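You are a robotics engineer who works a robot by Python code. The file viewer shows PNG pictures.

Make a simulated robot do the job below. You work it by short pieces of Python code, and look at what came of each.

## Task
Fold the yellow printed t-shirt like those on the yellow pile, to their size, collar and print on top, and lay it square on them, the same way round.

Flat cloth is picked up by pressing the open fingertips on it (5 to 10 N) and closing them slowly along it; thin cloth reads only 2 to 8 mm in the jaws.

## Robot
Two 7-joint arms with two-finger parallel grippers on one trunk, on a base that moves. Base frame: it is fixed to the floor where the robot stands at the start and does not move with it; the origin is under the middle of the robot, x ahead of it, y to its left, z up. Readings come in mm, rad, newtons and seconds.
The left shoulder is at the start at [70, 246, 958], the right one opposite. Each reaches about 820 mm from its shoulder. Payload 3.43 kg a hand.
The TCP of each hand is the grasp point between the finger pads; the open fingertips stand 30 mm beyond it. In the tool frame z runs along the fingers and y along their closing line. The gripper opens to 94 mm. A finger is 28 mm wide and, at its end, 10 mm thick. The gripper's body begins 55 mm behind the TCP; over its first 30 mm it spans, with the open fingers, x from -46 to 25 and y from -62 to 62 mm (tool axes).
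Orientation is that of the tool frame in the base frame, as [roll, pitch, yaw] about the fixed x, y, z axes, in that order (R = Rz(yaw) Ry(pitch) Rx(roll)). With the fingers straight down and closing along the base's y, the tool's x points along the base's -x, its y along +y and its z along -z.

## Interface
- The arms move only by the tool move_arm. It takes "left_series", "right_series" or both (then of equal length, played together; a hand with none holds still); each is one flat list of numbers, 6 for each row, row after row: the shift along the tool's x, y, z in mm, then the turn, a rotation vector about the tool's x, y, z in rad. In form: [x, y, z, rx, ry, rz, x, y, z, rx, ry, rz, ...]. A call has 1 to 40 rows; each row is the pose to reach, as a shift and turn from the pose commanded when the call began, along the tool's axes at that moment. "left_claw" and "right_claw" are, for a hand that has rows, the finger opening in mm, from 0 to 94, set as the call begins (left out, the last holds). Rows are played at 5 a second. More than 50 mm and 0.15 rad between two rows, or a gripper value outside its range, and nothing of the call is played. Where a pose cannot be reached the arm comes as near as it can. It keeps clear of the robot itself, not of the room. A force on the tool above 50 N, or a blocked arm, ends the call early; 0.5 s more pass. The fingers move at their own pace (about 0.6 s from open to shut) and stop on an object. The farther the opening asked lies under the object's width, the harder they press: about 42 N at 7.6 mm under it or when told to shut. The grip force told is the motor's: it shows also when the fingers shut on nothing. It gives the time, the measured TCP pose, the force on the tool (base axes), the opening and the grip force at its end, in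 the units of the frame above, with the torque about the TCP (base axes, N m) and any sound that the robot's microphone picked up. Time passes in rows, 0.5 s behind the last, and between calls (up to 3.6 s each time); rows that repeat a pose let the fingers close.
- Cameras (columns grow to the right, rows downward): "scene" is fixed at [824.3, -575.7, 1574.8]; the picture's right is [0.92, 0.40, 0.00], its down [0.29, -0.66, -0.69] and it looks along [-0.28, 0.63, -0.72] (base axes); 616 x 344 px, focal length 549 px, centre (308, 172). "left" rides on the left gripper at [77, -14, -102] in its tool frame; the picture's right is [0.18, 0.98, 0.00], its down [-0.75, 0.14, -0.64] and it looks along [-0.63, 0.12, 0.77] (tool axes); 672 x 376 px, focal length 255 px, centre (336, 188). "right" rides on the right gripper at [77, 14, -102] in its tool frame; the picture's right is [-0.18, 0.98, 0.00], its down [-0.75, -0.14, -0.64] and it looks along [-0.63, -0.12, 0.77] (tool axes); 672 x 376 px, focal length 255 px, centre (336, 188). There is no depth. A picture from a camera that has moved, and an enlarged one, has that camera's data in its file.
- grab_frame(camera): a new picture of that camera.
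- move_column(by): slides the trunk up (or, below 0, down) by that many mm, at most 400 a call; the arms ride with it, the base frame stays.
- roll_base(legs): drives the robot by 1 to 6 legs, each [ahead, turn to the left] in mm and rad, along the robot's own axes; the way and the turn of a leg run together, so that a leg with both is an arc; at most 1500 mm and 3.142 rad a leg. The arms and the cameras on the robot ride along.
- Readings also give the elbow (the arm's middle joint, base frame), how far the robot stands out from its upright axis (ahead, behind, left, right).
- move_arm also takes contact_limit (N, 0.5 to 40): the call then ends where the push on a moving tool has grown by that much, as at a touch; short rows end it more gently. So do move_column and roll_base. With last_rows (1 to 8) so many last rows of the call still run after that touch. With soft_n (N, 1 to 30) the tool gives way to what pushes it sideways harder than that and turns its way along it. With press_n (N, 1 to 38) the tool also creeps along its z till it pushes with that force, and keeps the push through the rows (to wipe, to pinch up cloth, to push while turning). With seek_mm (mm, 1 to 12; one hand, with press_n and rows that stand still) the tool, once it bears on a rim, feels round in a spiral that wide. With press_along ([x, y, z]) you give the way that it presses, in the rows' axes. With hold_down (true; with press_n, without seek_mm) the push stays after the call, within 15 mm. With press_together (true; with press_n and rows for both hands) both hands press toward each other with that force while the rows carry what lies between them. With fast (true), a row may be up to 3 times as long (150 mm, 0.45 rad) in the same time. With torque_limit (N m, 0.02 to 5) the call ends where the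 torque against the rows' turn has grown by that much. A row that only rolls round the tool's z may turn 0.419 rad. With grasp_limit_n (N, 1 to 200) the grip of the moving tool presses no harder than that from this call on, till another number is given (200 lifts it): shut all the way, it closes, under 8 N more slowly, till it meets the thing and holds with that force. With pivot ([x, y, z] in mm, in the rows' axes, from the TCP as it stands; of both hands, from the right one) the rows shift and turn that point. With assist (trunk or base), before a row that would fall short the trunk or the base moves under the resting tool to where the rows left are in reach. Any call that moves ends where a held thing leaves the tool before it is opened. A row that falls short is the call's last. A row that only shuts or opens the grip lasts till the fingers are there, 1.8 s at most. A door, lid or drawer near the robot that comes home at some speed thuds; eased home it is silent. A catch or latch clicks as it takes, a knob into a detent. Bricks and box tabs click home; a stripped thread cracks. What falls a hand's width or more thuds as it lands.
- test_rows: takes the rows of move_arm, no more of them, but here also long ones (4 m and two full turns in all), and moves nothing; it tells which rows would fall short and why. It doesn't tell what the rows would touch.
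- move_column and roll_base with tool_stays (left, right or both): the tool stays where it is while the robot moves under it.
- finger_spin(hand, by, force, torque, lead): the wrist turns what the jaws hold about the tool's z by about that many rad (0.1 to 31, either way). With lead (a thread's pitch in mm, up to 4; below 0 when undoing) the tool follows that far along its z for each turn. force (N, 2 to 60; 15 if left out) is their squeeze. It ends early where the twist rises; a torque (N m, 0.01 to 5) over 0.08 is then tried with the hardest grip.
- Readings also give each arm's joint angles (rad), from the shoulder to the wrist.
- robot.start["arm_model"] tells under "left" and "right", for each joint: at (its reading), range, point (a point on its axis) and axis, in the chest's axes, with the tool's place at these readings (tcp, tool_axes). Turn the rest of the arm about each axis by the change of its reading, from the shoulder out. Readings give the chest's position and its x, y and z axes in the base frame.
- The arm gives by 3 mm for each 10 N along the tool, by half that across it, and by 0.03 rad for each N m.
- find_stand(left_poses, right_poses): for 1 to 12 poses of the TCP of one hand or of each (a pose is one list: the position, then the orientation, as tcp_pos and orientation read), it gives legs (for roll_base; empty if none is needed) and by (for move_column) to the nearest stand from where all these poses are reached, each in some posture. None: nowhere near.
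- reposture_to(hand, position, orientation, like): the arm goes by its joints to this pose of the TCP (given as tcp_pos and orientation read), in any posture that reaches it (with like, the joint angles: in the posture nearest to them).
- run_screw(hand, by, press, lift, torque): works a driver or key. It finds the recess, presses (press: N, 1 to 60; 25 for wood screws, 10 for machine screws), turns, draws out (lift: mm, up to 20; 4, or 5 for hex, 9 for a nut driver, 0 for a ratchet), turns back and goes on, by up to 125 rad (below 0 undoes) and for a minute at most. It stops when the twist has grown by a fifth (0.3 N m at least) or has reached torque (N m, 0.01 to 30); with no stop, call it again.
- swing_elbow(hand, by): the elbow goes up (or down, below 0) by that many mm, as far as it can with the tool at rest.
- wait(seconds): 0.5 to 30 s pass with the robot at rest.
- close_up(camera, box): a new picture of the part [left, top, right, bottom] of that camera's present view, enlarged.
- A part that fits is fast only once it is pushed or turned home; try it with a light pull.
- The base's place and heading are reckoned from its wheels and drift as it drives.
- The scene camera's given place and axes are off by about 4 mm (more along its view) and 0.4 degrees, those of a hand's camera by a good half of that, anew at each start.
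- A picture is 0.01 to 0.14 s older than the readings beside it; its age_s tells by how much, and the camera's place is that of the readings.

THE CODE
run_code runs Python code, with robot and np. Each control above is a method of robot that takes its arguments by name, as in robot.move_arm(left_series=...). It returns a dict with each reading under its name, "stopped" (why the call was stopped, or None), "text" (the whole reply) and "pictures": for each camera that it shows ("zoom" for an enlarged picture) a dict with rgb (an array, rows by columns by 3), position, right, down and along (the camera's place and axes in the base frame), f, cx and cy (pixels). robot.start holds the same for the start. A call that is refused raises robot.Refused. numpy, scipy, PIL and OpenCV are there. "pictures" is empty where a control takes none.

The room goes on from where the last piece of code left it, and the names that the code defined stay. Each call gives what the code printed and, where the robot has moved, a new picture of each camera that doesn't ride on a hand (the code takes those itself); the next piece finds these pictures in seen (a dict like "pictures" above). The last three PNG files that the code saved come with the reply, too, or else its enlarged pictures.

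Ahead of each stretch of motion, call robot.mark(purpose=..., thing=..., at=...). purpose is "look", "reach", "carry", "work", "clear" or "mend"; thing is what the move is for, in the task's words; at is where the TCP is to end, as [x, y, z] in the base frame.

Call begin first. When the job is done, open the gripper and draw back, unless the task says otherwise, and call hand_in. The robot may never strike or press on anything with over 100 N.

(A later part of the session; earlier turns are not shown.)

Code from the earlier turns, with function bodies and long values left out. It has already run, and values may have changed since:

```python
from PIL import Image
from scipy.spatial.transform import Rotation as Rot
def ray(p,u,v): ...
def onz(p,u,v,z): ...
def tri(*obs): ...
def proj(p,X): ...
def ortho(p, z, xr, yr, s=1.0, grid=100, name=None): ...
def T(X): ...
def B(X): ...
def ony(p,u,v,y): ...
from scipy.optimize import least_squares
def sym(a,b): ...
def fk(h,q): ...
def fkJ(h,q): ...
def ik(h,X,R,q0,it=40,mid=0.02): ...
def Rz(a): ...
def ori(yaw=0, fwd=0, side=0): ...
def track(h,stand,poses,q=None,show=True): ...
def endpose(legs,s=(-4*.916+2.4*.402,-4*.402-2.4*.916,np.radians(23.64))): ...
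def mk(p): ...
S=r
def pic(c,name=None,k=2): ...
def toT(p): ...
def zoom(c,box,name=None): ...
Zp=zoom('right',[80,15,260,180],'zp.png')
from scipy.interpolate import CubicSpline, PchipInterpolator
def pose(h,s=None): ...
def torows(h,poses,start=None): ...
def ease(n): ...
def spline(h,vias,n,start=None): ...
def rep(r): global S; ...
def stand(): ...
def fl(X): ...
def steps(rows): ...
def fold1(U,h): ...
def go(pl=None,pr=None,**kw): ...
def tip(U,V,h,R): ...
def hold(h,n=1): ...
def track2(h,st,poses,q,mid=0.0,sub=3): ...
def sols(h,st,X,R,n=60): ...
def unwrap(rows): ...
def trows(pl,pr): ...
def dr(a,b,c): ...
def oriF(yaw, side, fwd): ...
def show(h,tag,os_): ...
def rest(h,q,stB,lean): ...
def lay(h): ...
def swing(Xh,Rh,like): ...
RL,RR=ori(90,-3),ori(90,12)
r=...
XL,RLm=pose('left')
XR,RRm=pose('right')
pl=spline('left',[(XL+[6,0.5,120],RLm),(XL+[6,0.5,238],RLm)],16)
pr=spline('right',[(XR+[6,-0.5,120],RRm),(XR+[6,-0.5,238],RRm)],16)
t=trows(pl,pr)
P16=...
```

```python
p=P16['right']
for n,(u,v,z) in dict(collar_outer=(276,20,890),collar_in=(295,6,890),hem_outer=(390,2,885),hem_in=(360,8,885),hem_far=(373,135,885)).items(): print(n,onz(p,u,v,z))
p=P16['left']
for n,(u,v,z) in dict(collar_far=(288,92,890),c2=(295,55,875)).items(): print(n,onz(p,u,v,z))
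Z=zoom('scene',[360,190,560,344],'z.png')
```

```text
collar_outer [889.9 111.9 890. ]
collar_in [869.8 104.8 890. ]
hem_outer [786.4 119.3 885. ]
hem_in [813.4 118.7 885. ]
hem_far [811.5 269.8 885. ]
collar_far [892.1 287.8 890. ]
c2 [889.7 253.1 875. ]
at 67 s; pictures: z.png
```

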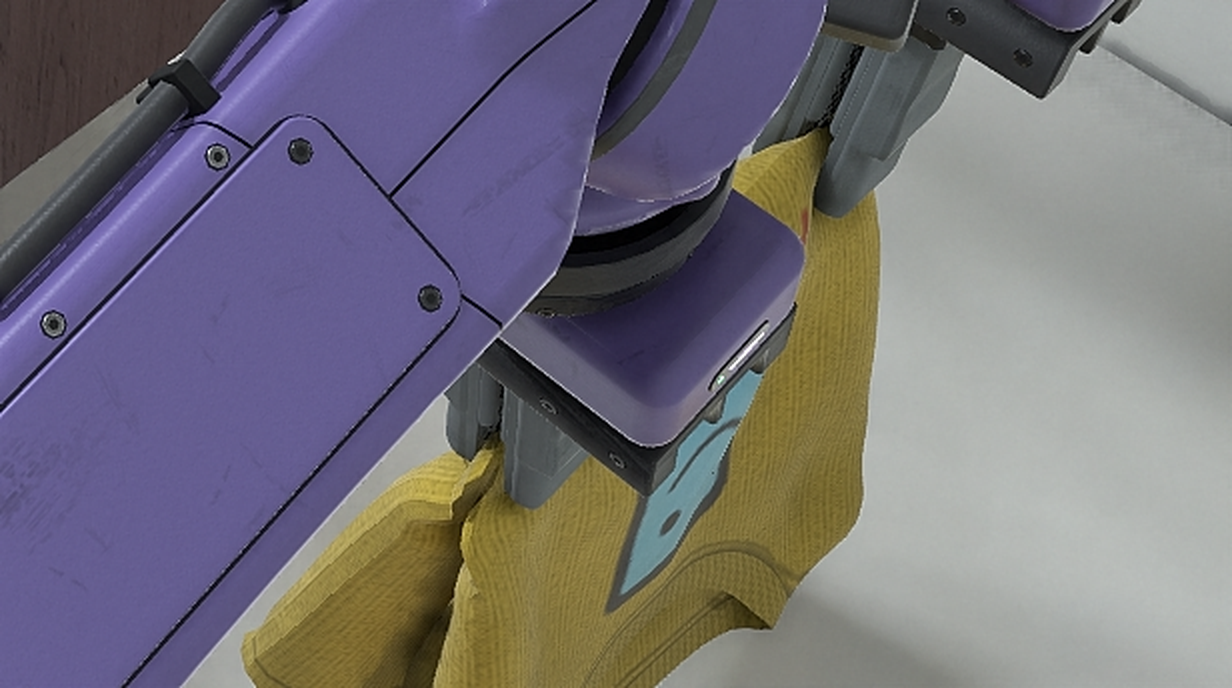

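```python
def lay(h,a0=-38,a1=-35): 
    Uf,lean=(937,12) if h=='right' else (1067,-3)
    return [tip(Uf,-185,290,ori(0,lean,a0)),tip(Uf,-185,250,ori(0,lean,a0)),tip(Uf,-110,165,ori(0,lean,a0)),tip(Uf,-18,78,ori(0,lean,a1))]
for hd in (-10,-15,-20):
    for U0,V0 in ((500,100),(505,85)):
        stB=(U0,V0,hd,170)
        a=track2('right',stB,lay('right'),S['right_joint angles'],sub=6,mid=0.002);b=track2('left',stB,lay('left'),S['left_joint angles'],sub=6,mid=0.002)
        print(stB,'R err',[round(o[1]) for o in a],np.round(a[-1][0],2).tolist(),'| L err',[round(o[1]) for o in b],'q4',round(b[0][0][3],2),'Lelbow',b[-1][2])
```

```text
(500, 100, -10, 170) R err [0, 0, 0, 0] [2.17, -0.17, 0.86, 1.72, -0.83, -1.61, 1.82] | L err [0, 0, 0, 0] q4 0.55 Lelbow [ 898.1  374.5 1154. ]
(505, 85, -10, 170) R err [0, 0, 0, 0] [2.18, -0.22, 0.87, 1.69, -0.79, -1.61, 1.83] | L err [0, 0, 0, 0] q4 0.73 Lelbow [ 900.2  376.1 1153.3]
(500, 100, -15, 170) R err [0, 0, 0, 0] [2.16, -0.28, 0.88, 1.63, -0.81, -1.59, 1.75] | L err [0, 0, 0, 0] q4 0.83 Lelbow [ 913.8  383.6 1156.6]
(505, 85, -15, 170) R err [0, 0, 0, 0] [2.18, -0.32, 0.89, 1.6, -0.77, -1.59, 1.76] | L err [0, 0, 0, 0] q4 0.95 Lelbow [ 914.9  384.3 1156.2]
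(500, 100, -20, 170) R err [0, 0, 0, 0] [2.16, -0.37, 0.9, 1.53, -0.8, -1.58, 1.68] | L err [0, 0, 0, 0] q4 1.02 Lelbow [ 927.3  390.3 1159.1]
(505, 85, -20, 170) R err [0, 0, 0, 6] [2.14, -0.38, 0.93, 1.51, -0.79, -1.63, 1.72] | L err [0, 0, 0, 0] q4 1.12 Lelbow [ 927.3  390.5 1158.6]
at 67 s; pictures: none, as the robot has not moved
```

```python
st=stand();s0=(st[0],st[1],np.radians(st[2]));tot=np.radians(-13.5-st[2])
mk=lambda p:[[p[0],p[1]],[30,tot-p[1]]]
sol=least_squares(lambda p:endpose(mk(p),s0)[:2]-[500,97],[100,-.1]).x
legs=[[round(float(a),1),round(float(b),3)] for a,b in mk(sol)];print(legs,endpose(legs,s0))
robot.mark(purpose='carry',thing='folded yellow t-shirt to the yellow pile',at=fl((937,-165,1115)))
r=robot.move_column(by=70);print(r['stopped'])
if not r['stopped']:
    r=robot.roll_base(legs=legs)
rep(r)
P17={c:toT(pic(c,c+'.png')) for c in ['left','right']}
```

```text
[[101.5, -0.187], [30.0, -0.787]] [500.   97.  -13.5]
None
t 73.6 stopped None {}
left [ 954.9 -135.6 1139.7] z-axis [-0.05, -0.03, -1.0] yaw 35.8 F [-1.  -0.7 -0.3] w 7.1 g 27.9 elbow [ 830.1  168.9 1253. ] [2.065, -0.276, 1.45, 0.728, -0.248, -2.176, 2.628]
right [ 843.3 -215.9 1140.6] z-axis [0.17, 0.12, -0.98] yaw 35.5 F [-0.1  0.9 -0.2] w 6.5 g 27.4 elbow [ 540.9 -421.1 1250. ] [2.681, 1.136, 0.983, 2.098, -0.401, -1.874, 0.651]
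chest [ 498.7   96.4 1127.9] hd -12.1
at 76 s; pictures: scene, left.png, right.png
```

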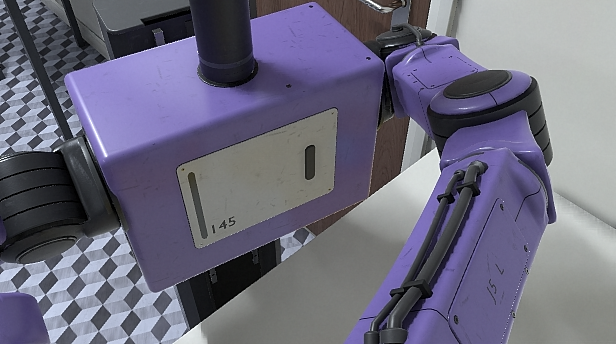

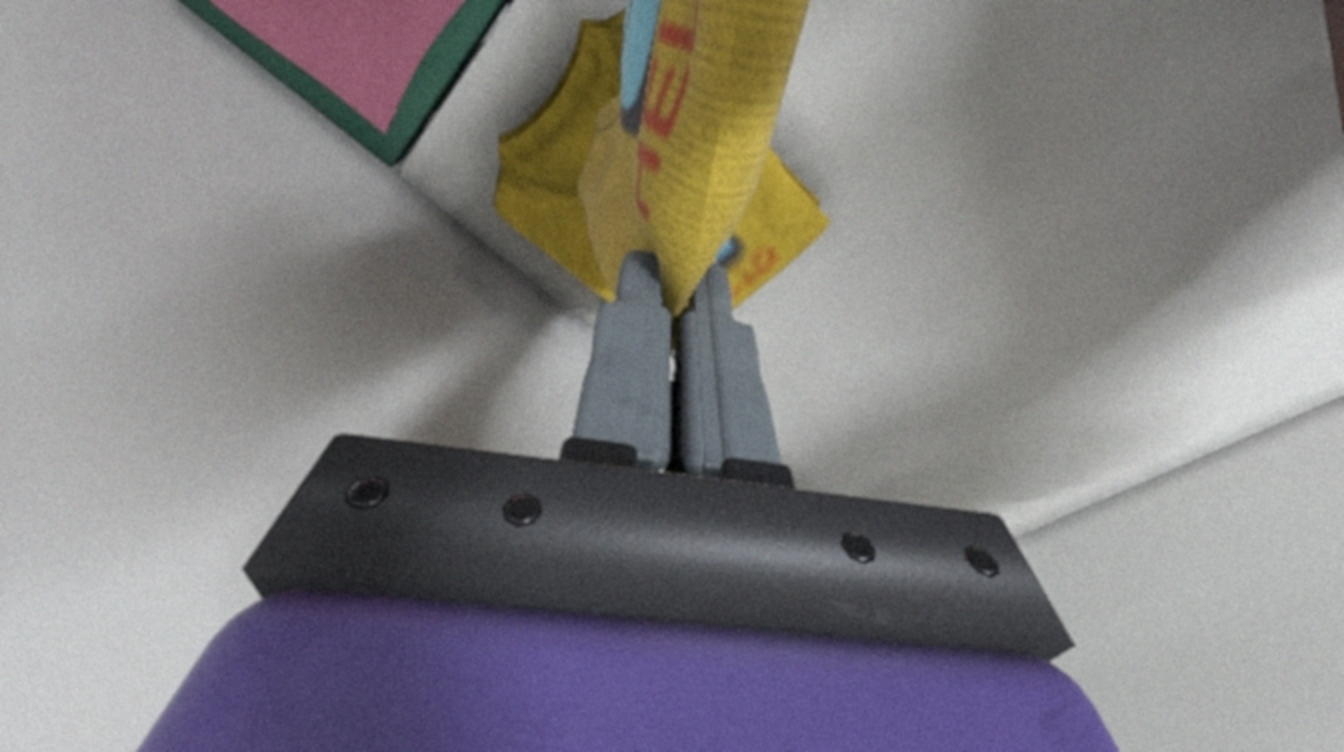

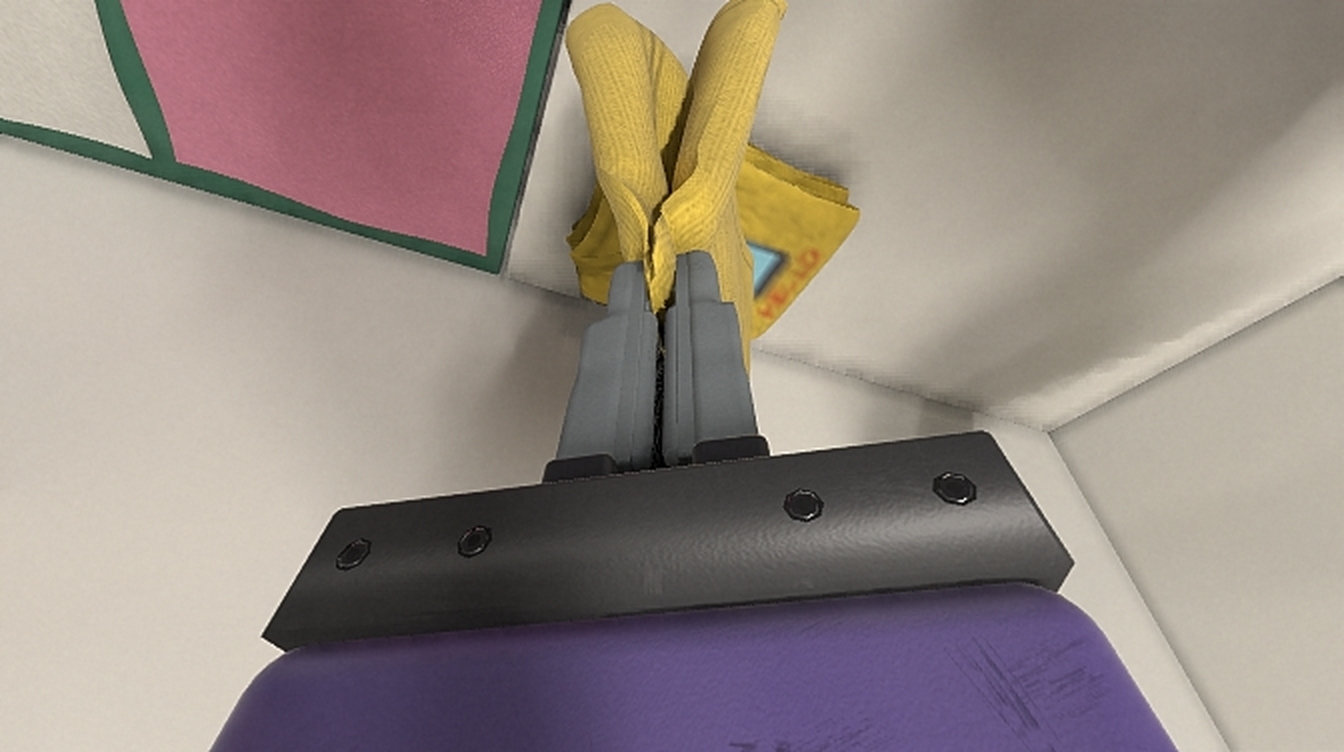

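```python
Zr=zoom('right',[230,40,470,200]);Zl=zoom('left',[180,0,440,175])
Image.fromarray(np.hstack([ortho(p,852,(870,1140),(-270,40),1.6,50) for p in (Zl,Zr,Zp)])).save('o1.png')
p=P17['right'];print([onz(p,u,v,800) for u,v in ((252,137),(380,174),(525,216),(660,143))])
p=P17['left'];print([onz(p,u,v,800) for u,v in ((201,86),(280,154),(640,205))])
```

```text
[array([1148.1, -253.2,  800. ]), array([1143.6,   64.3,  800. ]), array([1136. ,  627.1,  800. ]), array([793.6, 618.5, 800. ])]
[array([1147.3, -250.4,  800. ]), array([1154.1,  -77.5,  800. ]), array([652.5, 598.5, 800. ])]
at 76 s; pictures: o1.png
```

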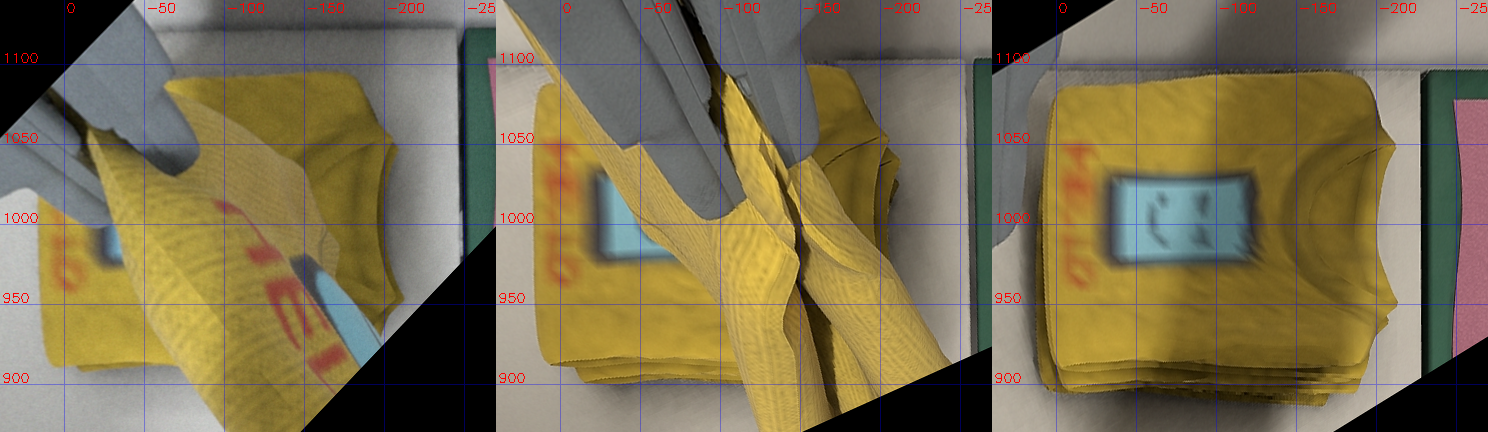

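```python
def Rx(a): return Rot.from_euler('x',a,degrees=True).as_matrix()
def tips():
    return [pose(h)[0]+30*pose(h)[1][:,2] for h in('left','right')]
tl,tr=tips();G0=(tl+tr)/2;yaw0=np.degrees(np.arctan2(*(tl-tr)[[1,0]]));print(tl,tr,G0,yaw0,np.linalg.norm(tl-tr))
REL={h:(Rz(yaw0).T@(pose(h)[0]-G0),Rz(yaw0).T@pose(h)[1]) for h in('left','right')}
def both(gs):
    out={}
    for h in REL: out[h]=[(np.array(g[:3])+Rz(g[3])@Rx(g[4])@REL[h][0],Rz(g[3])@Rx(g[4])@REL[h][1]) for g in gs]
    return out['left'],out['right']
def gpath(vias,n):
    v=np.array(vias,float);d=np.r_[0,np.cumsum(np.linalg.norm(np.diff(v*[1,1,1,3,3],axis=0),axis=1))];d/=d[-1]
    return PchipInterpolator(d,v)(ease(n))
g1=(1004.5,-165,1095,1,-38)
gs=gpath([(*G0,yaw0,0),g1],14)
pl,pr=both(gs)
rest_=both([(1004,-140,1020,1,-38),(1003,-70,935,1,-38),(1002,-6,878,1,-36)])
print(steps(torows('left',pl)),steps(torows('right',pr)))
t=trows(pl+rest_[0],pr+rest_[1]);print(t)
print('far hand max U',max((X+R@np.array([-50,y,z]))[0] for X,R in pl for y in(-62,62) for z in(-55,-200)))
```

```text
[ 953.6 -136.4 1109.7] [ 848.4 -212.3 1111.3] [ 901.  -174.3 1110.5] 35.82579549174102 129.7529546087296
(10.5, 0.08) (10.6, 0.08)
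every row is in reach
far hand max U 1129.6611303726283
at 76 s; pictures: scene
```

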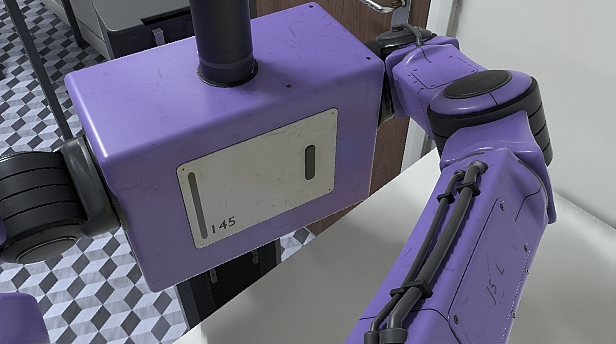

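```python
def both(gs,pit=None):
    out={}
    pit=np.ones(len(gs))*4 if pit is None else pit
    for h in REL:
        x,R=REL[h];tp=x+30*R[:,2];out[h]=[]
        for g,a in zip(gs,pit):
            R2=Rot.from_euler('y',-a,degrees=True).as_matrix()@R;G=Rz(g[3])@Rx(g[4])
            out[h].append((np.array(g[:3])+G@(tp-30*R2[:,2]),G@R2))
    return out['left'],out['right']
pl,pr=both(gs,4*ease(14))
rest_=both([(1004,-140,1020,1,-38),(1003,-70,935,1,-38),(1002,-6,878,1,-36)])
t=trows(pl+rest_[0],pr+rest_[1]);print(t)
print('far hand max U',max((X+R@np.array([-50,y,z]))[0] for X,R in pl for y in(-62,62) for z in(-55,-200)))
if t.startswith('every'):
    robot.mark(purpose='carry',thing='folded yellow t-shirt to the yellow pile',at=fl(pr[-1][0]))
    go(pl,pr)
    P18={c:toT(pic(c,c+'.png')) for c in ['left','right']}
```

```text
every row is in reach
far hand max U 1117.7847499859229
t 79.2 stopped None {"left joints allow a turn about the tool's z of": [4.712, -1.92], "right joints allow a turn about the tool's z of": [1.92, -5.061]}
left [1068.8 -145.6 1118.1] z-axis [0.03, -0.61, -0.79] yaw 1.2 F [-2.3 -1.8  1.7] w 6.5 g 35.7 elbow [ 893.2  249.  1189. ] [1.772, 0.047, 1.703, 0.93, -0.827, -1.419, 1.529]
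right [ 931.3 -147.7 1118.3] z-axis [0.29, -0.59, -0.76] yaw 0.5 F [-0.9  0.1 -0.9] w 5.9 g 38.8 elbow [ 645.1 -253.  1371. ] [2.669, 0.307, 0.859, 1.937, -0.707, -1.789, 1.424]
chest [ 498.8   96.7 1127.8] hd -12.1
at 82 s; pictures: scene, left.png, right.png
```

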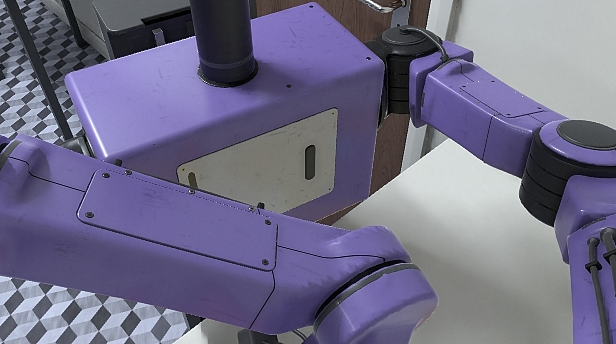

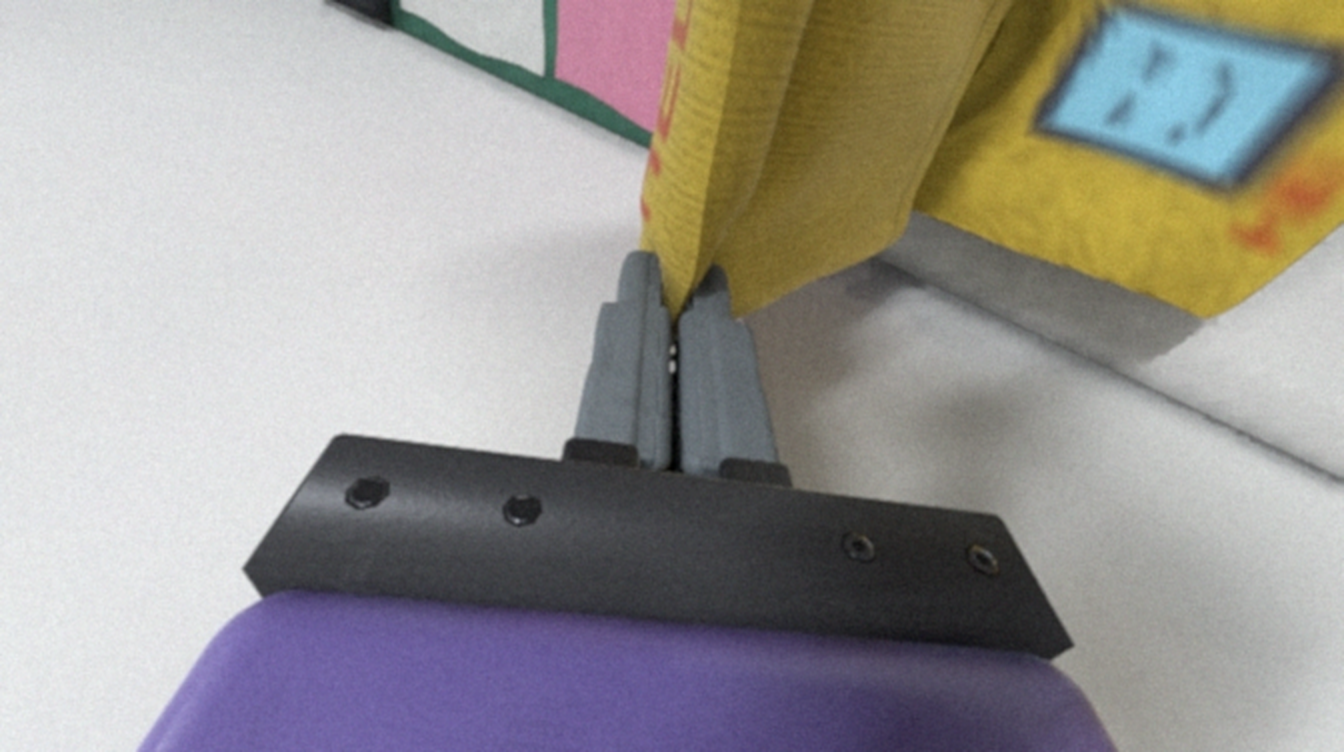

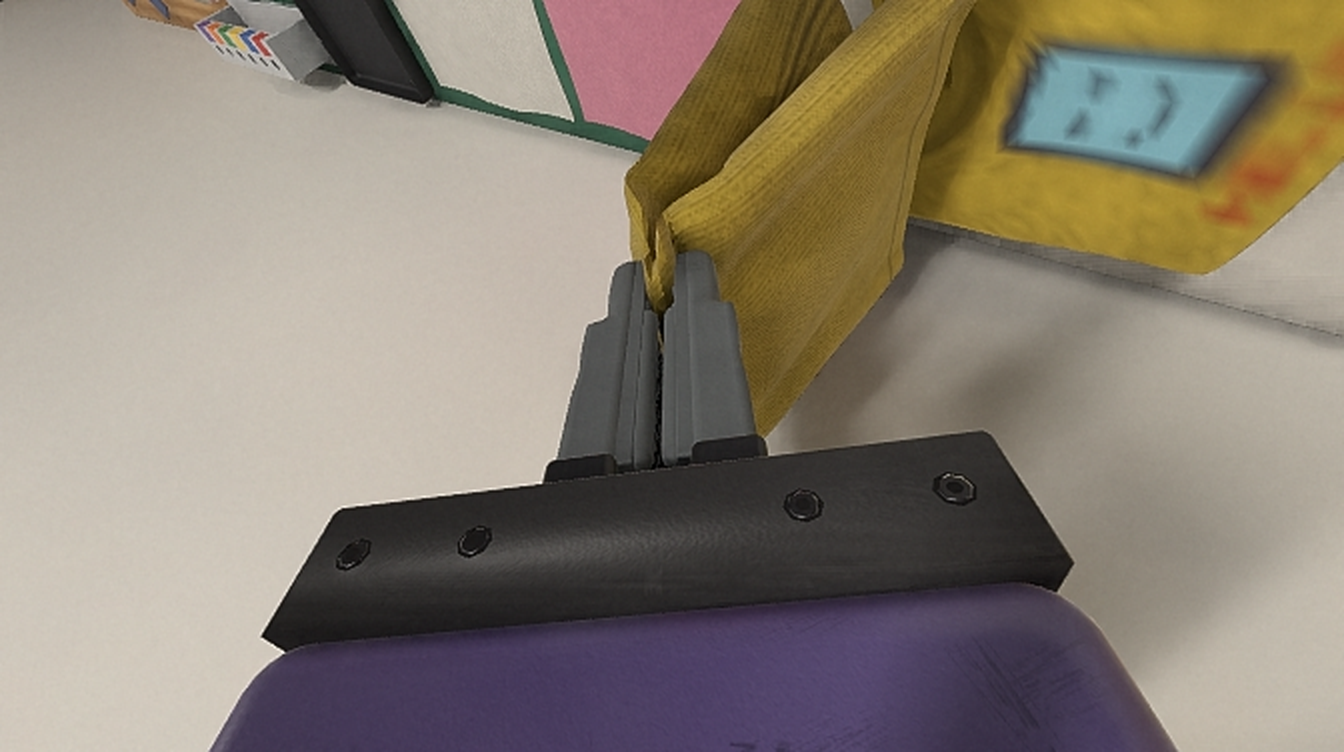

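```python
print(tri((P18['left'],449,122),(P18['right'],451,137)),tips())
for z in (895,905,915):
    print(z,[onz(P18['right'],u,v,z) for u,v in((451,137),(456,100),(468,50),(487,3))],[onz(P18['left'],u,v,z) for u,v in((449,122),(462,85),(503,3))])
Za=zoom('right',[300,0,540,200],'za.png');Zb=zoom('left',[310,0,550,170],'zb.png')
```

```text
(array([1094.6, -137.1,  912.2]), [0.0, 0.0]) [array([1069.8, -163.8, 1094.3]), array([ 939.9, -165.4, 1095.6])]
895 [array([1112.4, -140.2,  895. ]), array([1051.5, -146.6,  895. ]), array([ 990.1, -147.9,  895. ]), array([ 947.6, -142.6,  895. ])] [array([1100.8, -139.5,  895. ]), array([1060.1, -146.1,  895. ]), array([ 987.8, -147.8,  895. ])]
905 [array([1102.1, -138.4,  905. ]), array([1043.4, -144.5,  905. ]), array([ 984.3, -145.8,  905. ]), array([ 943.3, -140.6,  905. ])] [array([1097.2, -138.1,  905. ]), array([1057.8, -144.5,  905. ]), array([ 987.8, -146.2,  905. ])]
915 [array([1091.8, -136.5,  915. ]), array([1035.3, -142.5,  915. ]), array([ 978.4, -143.7,  915. ]), array([ 939. , -138.7,  915. ])] [array([1093.6, -136.7,  915. ]), array([1055.5, -142.9,  915. ]), array([ 987.9, -144.5,  915. ])]
at 87 s; pictures: za.png, zb.png
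```

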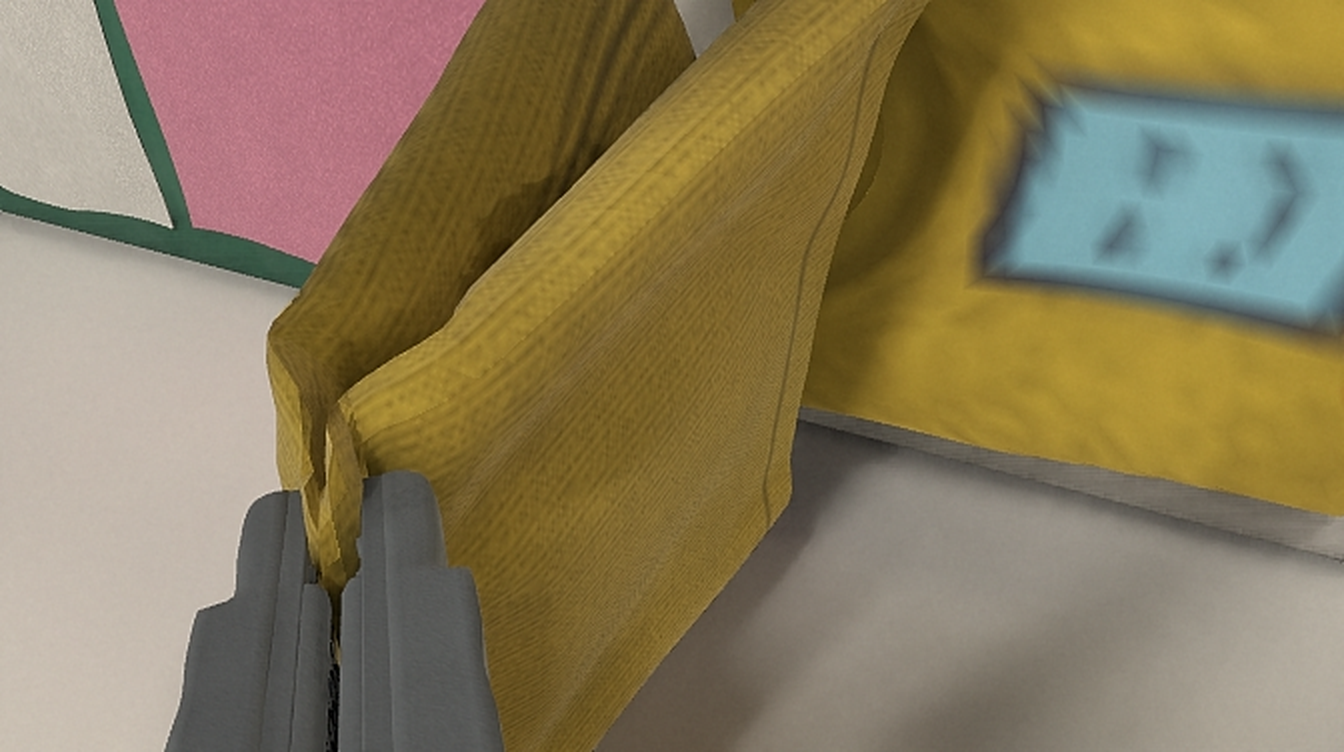

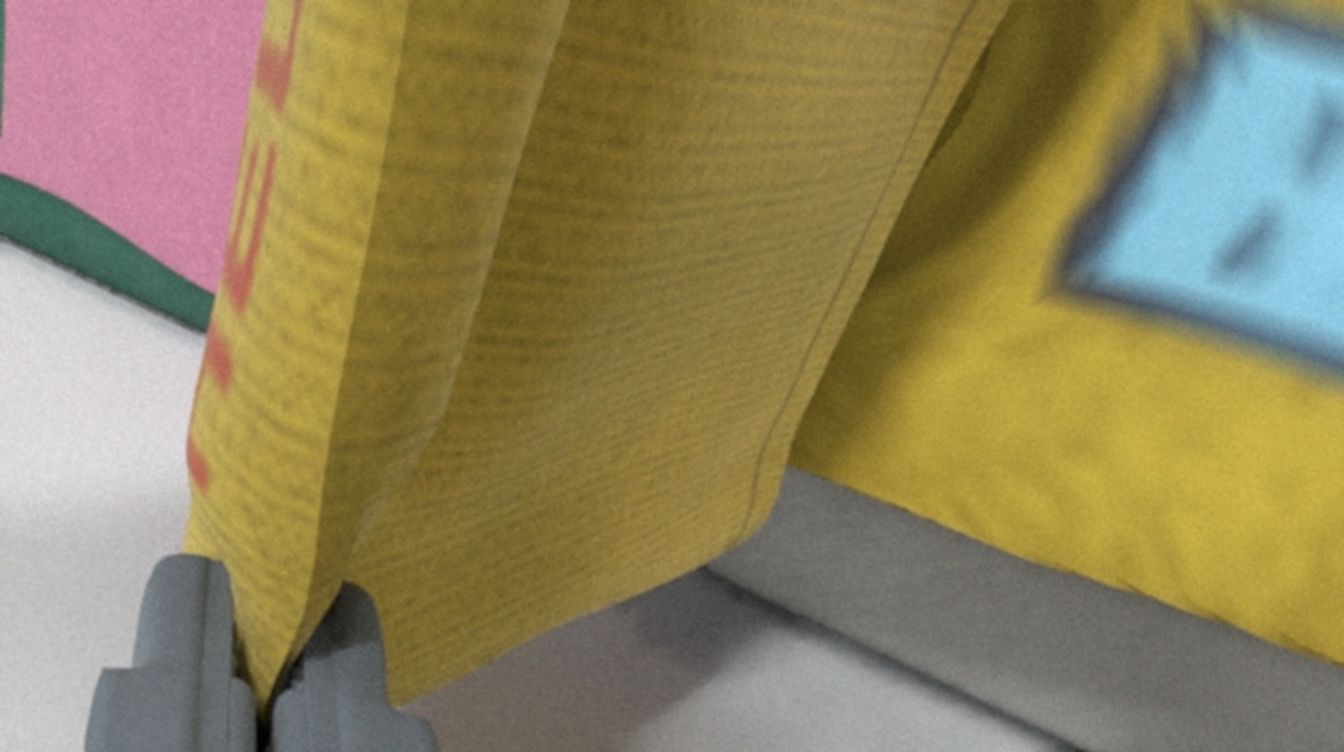

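```python
gs=np.vstack([gpath([g1,(1005,-200,1060,1,-42),(1005,-214,1031,1,-42)],7),gpath([(1005,-214,1031,1,-42),(1004.5,-190,1027.5,1,-42),(1004,-160,1025,1,-42),(1003.5,-122,1014,1,-42)],9)])
pl,pr=both(gs)
t=trows(pl+rest_[0][1:],pr+rest_[1][1:]);print(t)
if t.startswith('every'):
    robot.mark(purpose='carry',thing='folded yellow t-shirt onto the yellow pile',at=fl(rest_[1][-1][0]))
    go(pl,pr)
    P19={c:toT(pic(c,c+'.png')) for c in ['left','right']}
    Za=zoom('right',[280,0,520,200],'za.png')
```

```text
every row is in reach
t 94.5 stopped None {"left joints allow a turn about the tool's z of": [4.538, -2.618], "right joints allow a turn about the tool's z of": [1.745, -5.236]}
left [1067.2 -100.8 1036. ] z-axis [0.03, -0.67, -0.74] yaw 1.0 F [-2. -2.  1.] w 6.5 g 35.5 elbow [ 909.   322.6 1139. ] [1.597, 0.307, 1.677, 1.283, -0.988, -1.176, 1.464]
right [ 930.1 -102.9 1036. ] z-axis [0.28, -0.64, -0.71] yaw 0.5 F [-0.9 -0.5  0.8] w 5.9 g 38.7 elbow [ 696.1 -200.1 1353. ] [2.522, 0.087, 0.855, 1.941, -0.787, -1.71, 1.618]
chest [ 499.    97.3 1128. ] hd -12.1
at 95 s; pictures: scene, left.png, right.png, za.png
```

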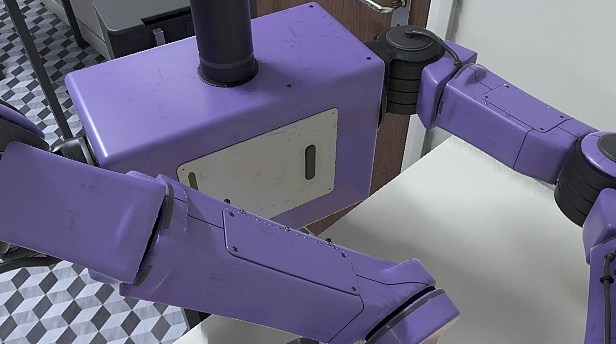

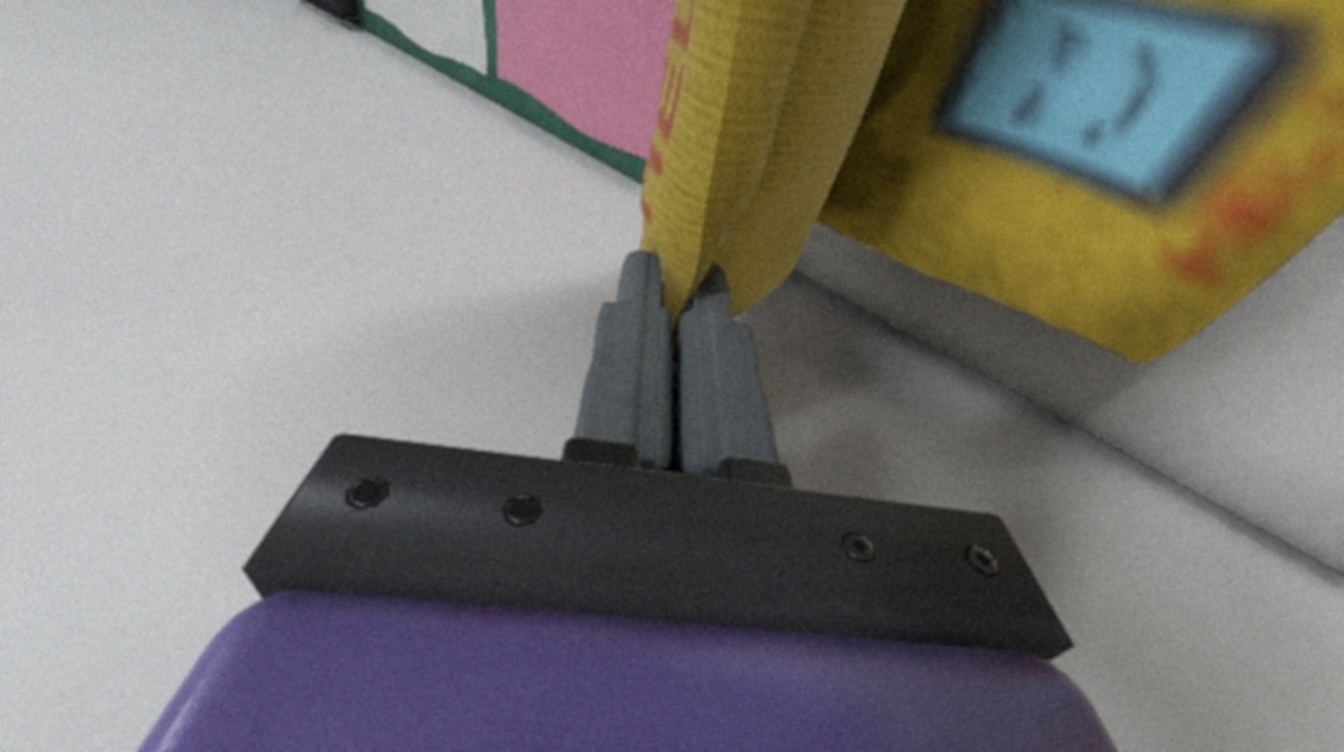

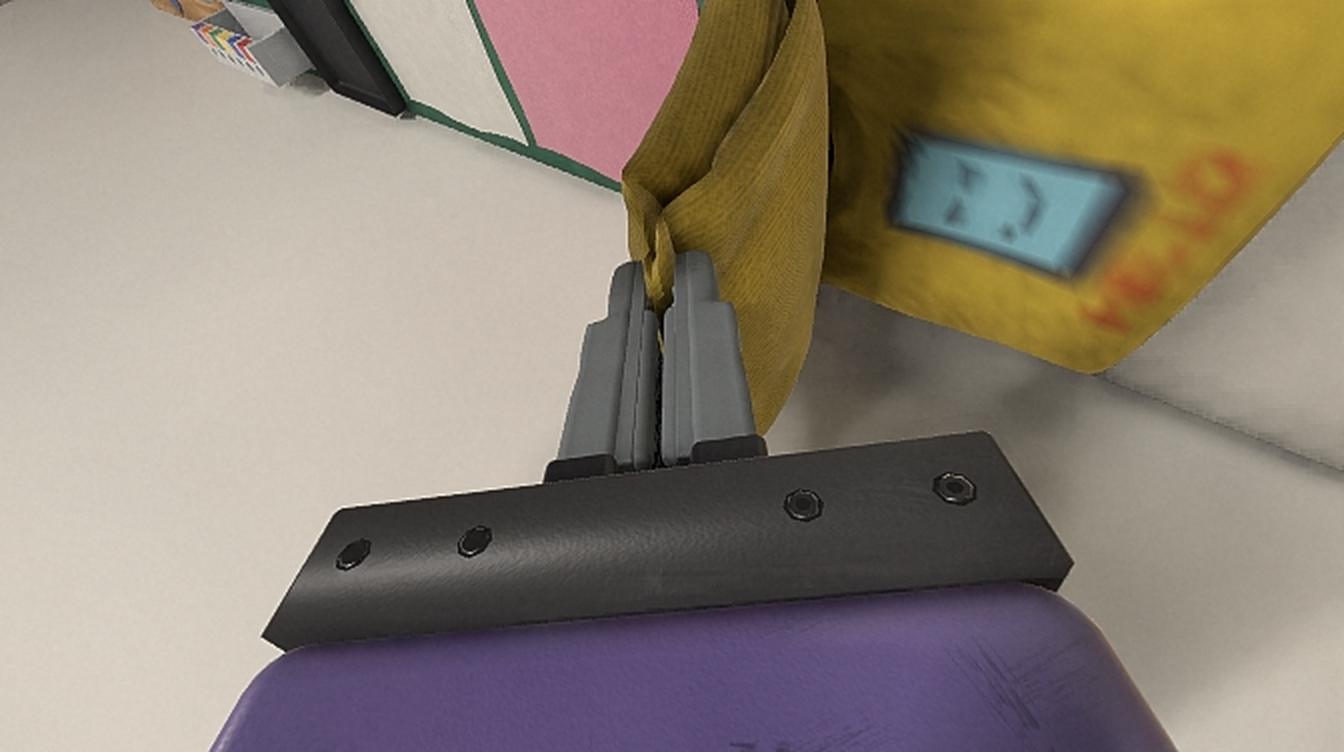

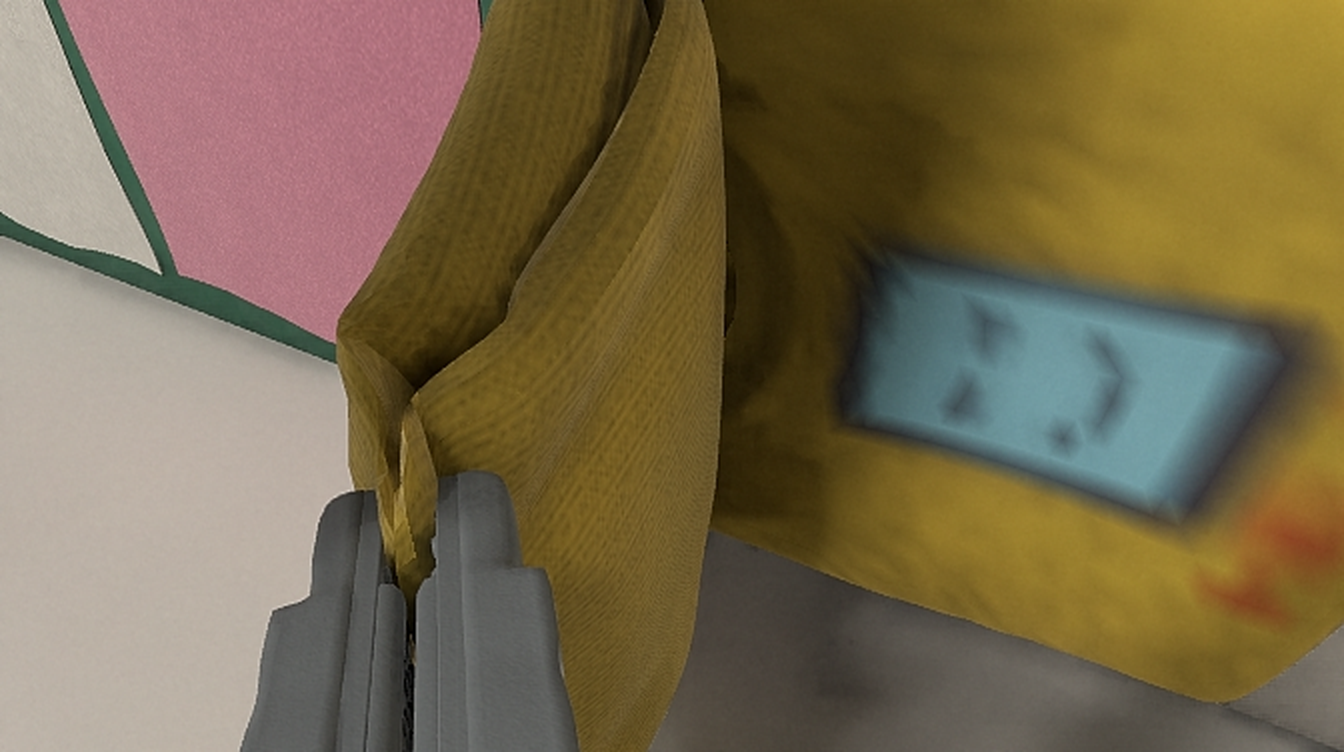

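```python
g2=(1003.5,-122,1014,1,-42)
gs=gpath([g2,(1003,-76,974,1,-42),(1002.5,-41,930,1,-41),(1002,-17,896,1,-40),(1002,-8,880,1,-40)],16)
pl,pr=both(gs)
ex=both([(1002,14,908,1,-38),(1000,22,950,1,-25)])
t=trows(pl+ex[0],pr+ex[1]);print(t)
if t.startswith('every'):
    go(pl,pr)
    P20={c:toT(pic(c,c+'.png')) for c in ['left','right']}
    Image.fromarray(np.hstack([ortho(P20[c],875,(870,1140),(-290,60),1.6,50) for c in ('left','right')])).save('o1.png')
```

```text
every row is in reach
t 98.7 stopped None {"left joints allow a turn about the tool's z of": [4.363, -3.142], "right joints allow a turn about the tool's z of": [0.524, -5.411]}
left [1066.2   11.5  903. ] z-axis [0.03, -0.64, -0.77] yaw 0.7 F [-2.4 -2.5  2.6] w 6.5 g 35.1 elbow [ 888.3  419.4 1077. ] [1.354, 0.644, 1.635, 1.553, -1.134, -1.03, 1.285]
right [928.7   9.  902.5] z-axis [0.29, -0.61, -0.74] yaw 0.5 F [0.  0.  0.7] w 5.9 g 39.0 elbow [ 774.3 -114.4 1255. ] [2.114, -0.258, 0.909, 1.663, -0.876, -1.738, 1.904]
chest [ 498.9   96.9 1128.8] hd -12.1
at 99 s; pictures: scene, left.png, right.png, o1.png
```

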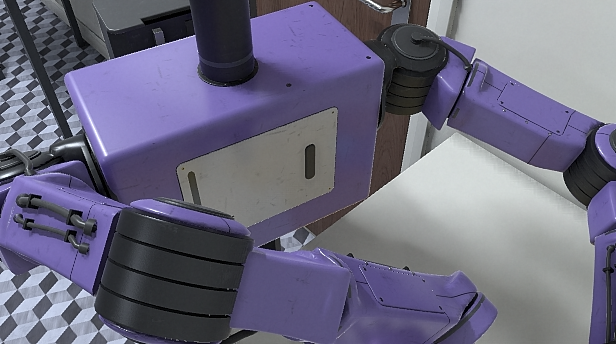

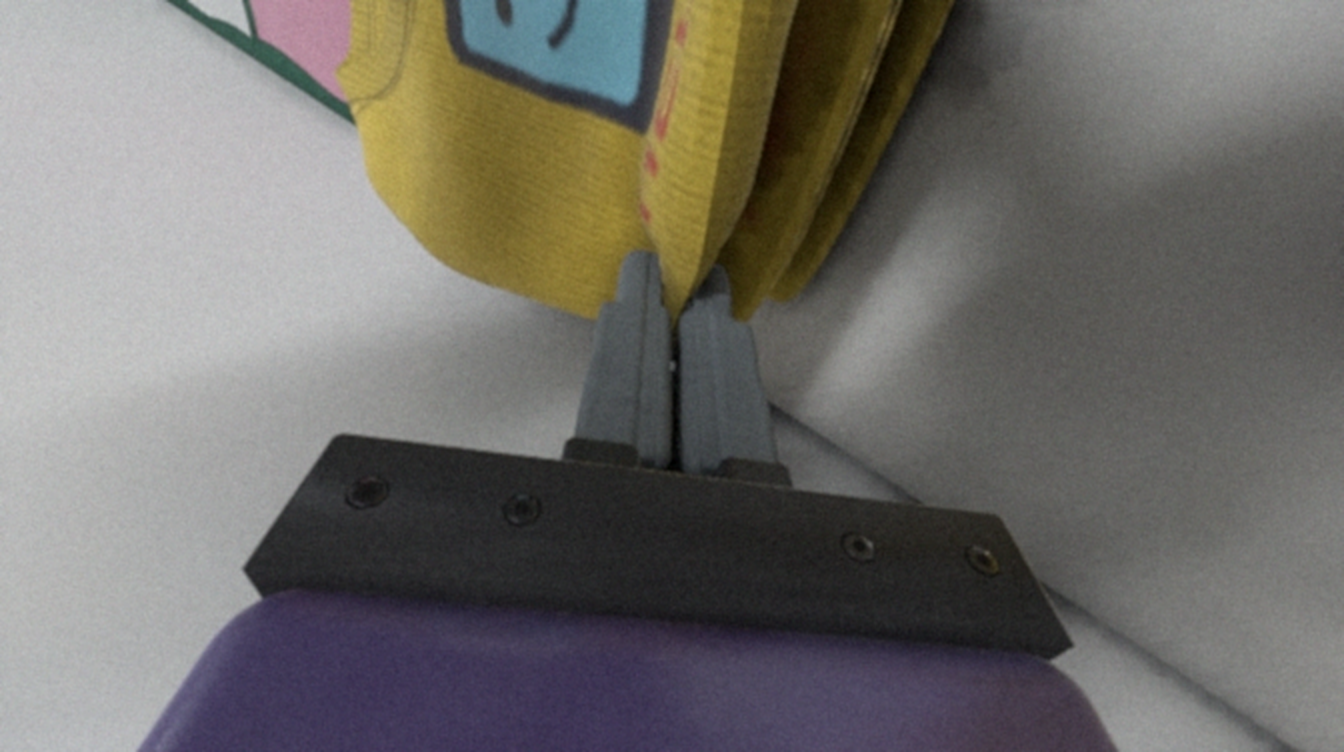

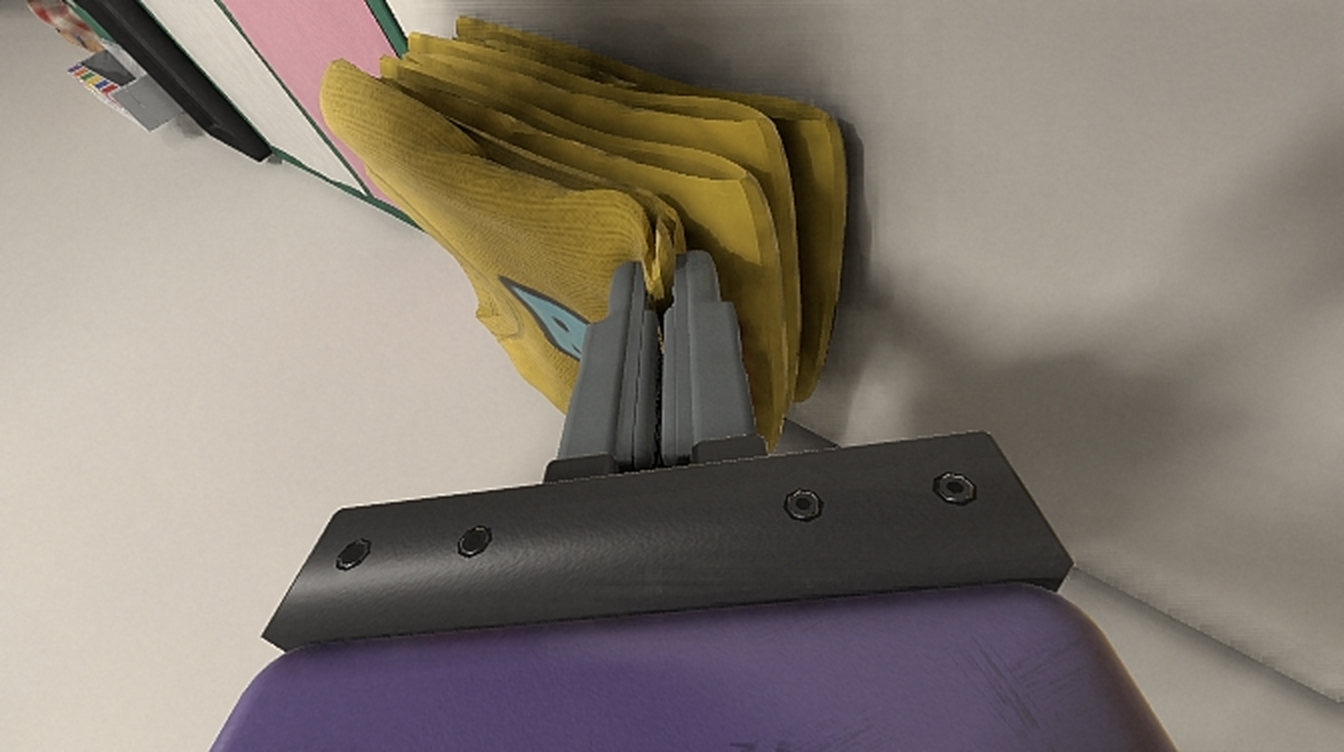

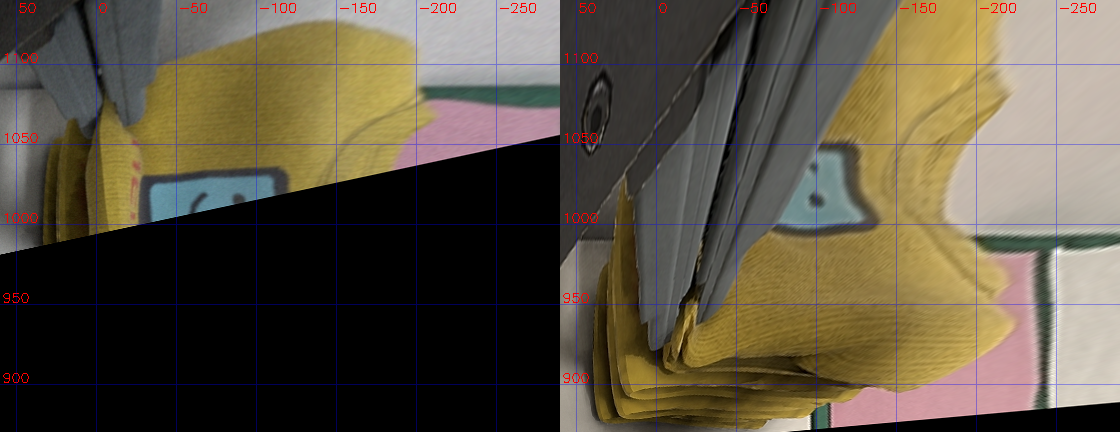

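```python
Za=zoom('right',[140,0,440,220],'za.png');Zb=zoom('left',[150,0,450,170],'zb.png')
print('far tip',tri((P20['left'],168,36),(P20['right'],238,158)))
print(P20['left']['position'],P20['right']['position'])
```

```text
far tip (array([1063.1, -201.3,  879.4]), [0.3, 0.3])
[986.3  64.2 988.7] [825.7  69.  952. ]
at 99 s; pictures: za.png, zb.png
```

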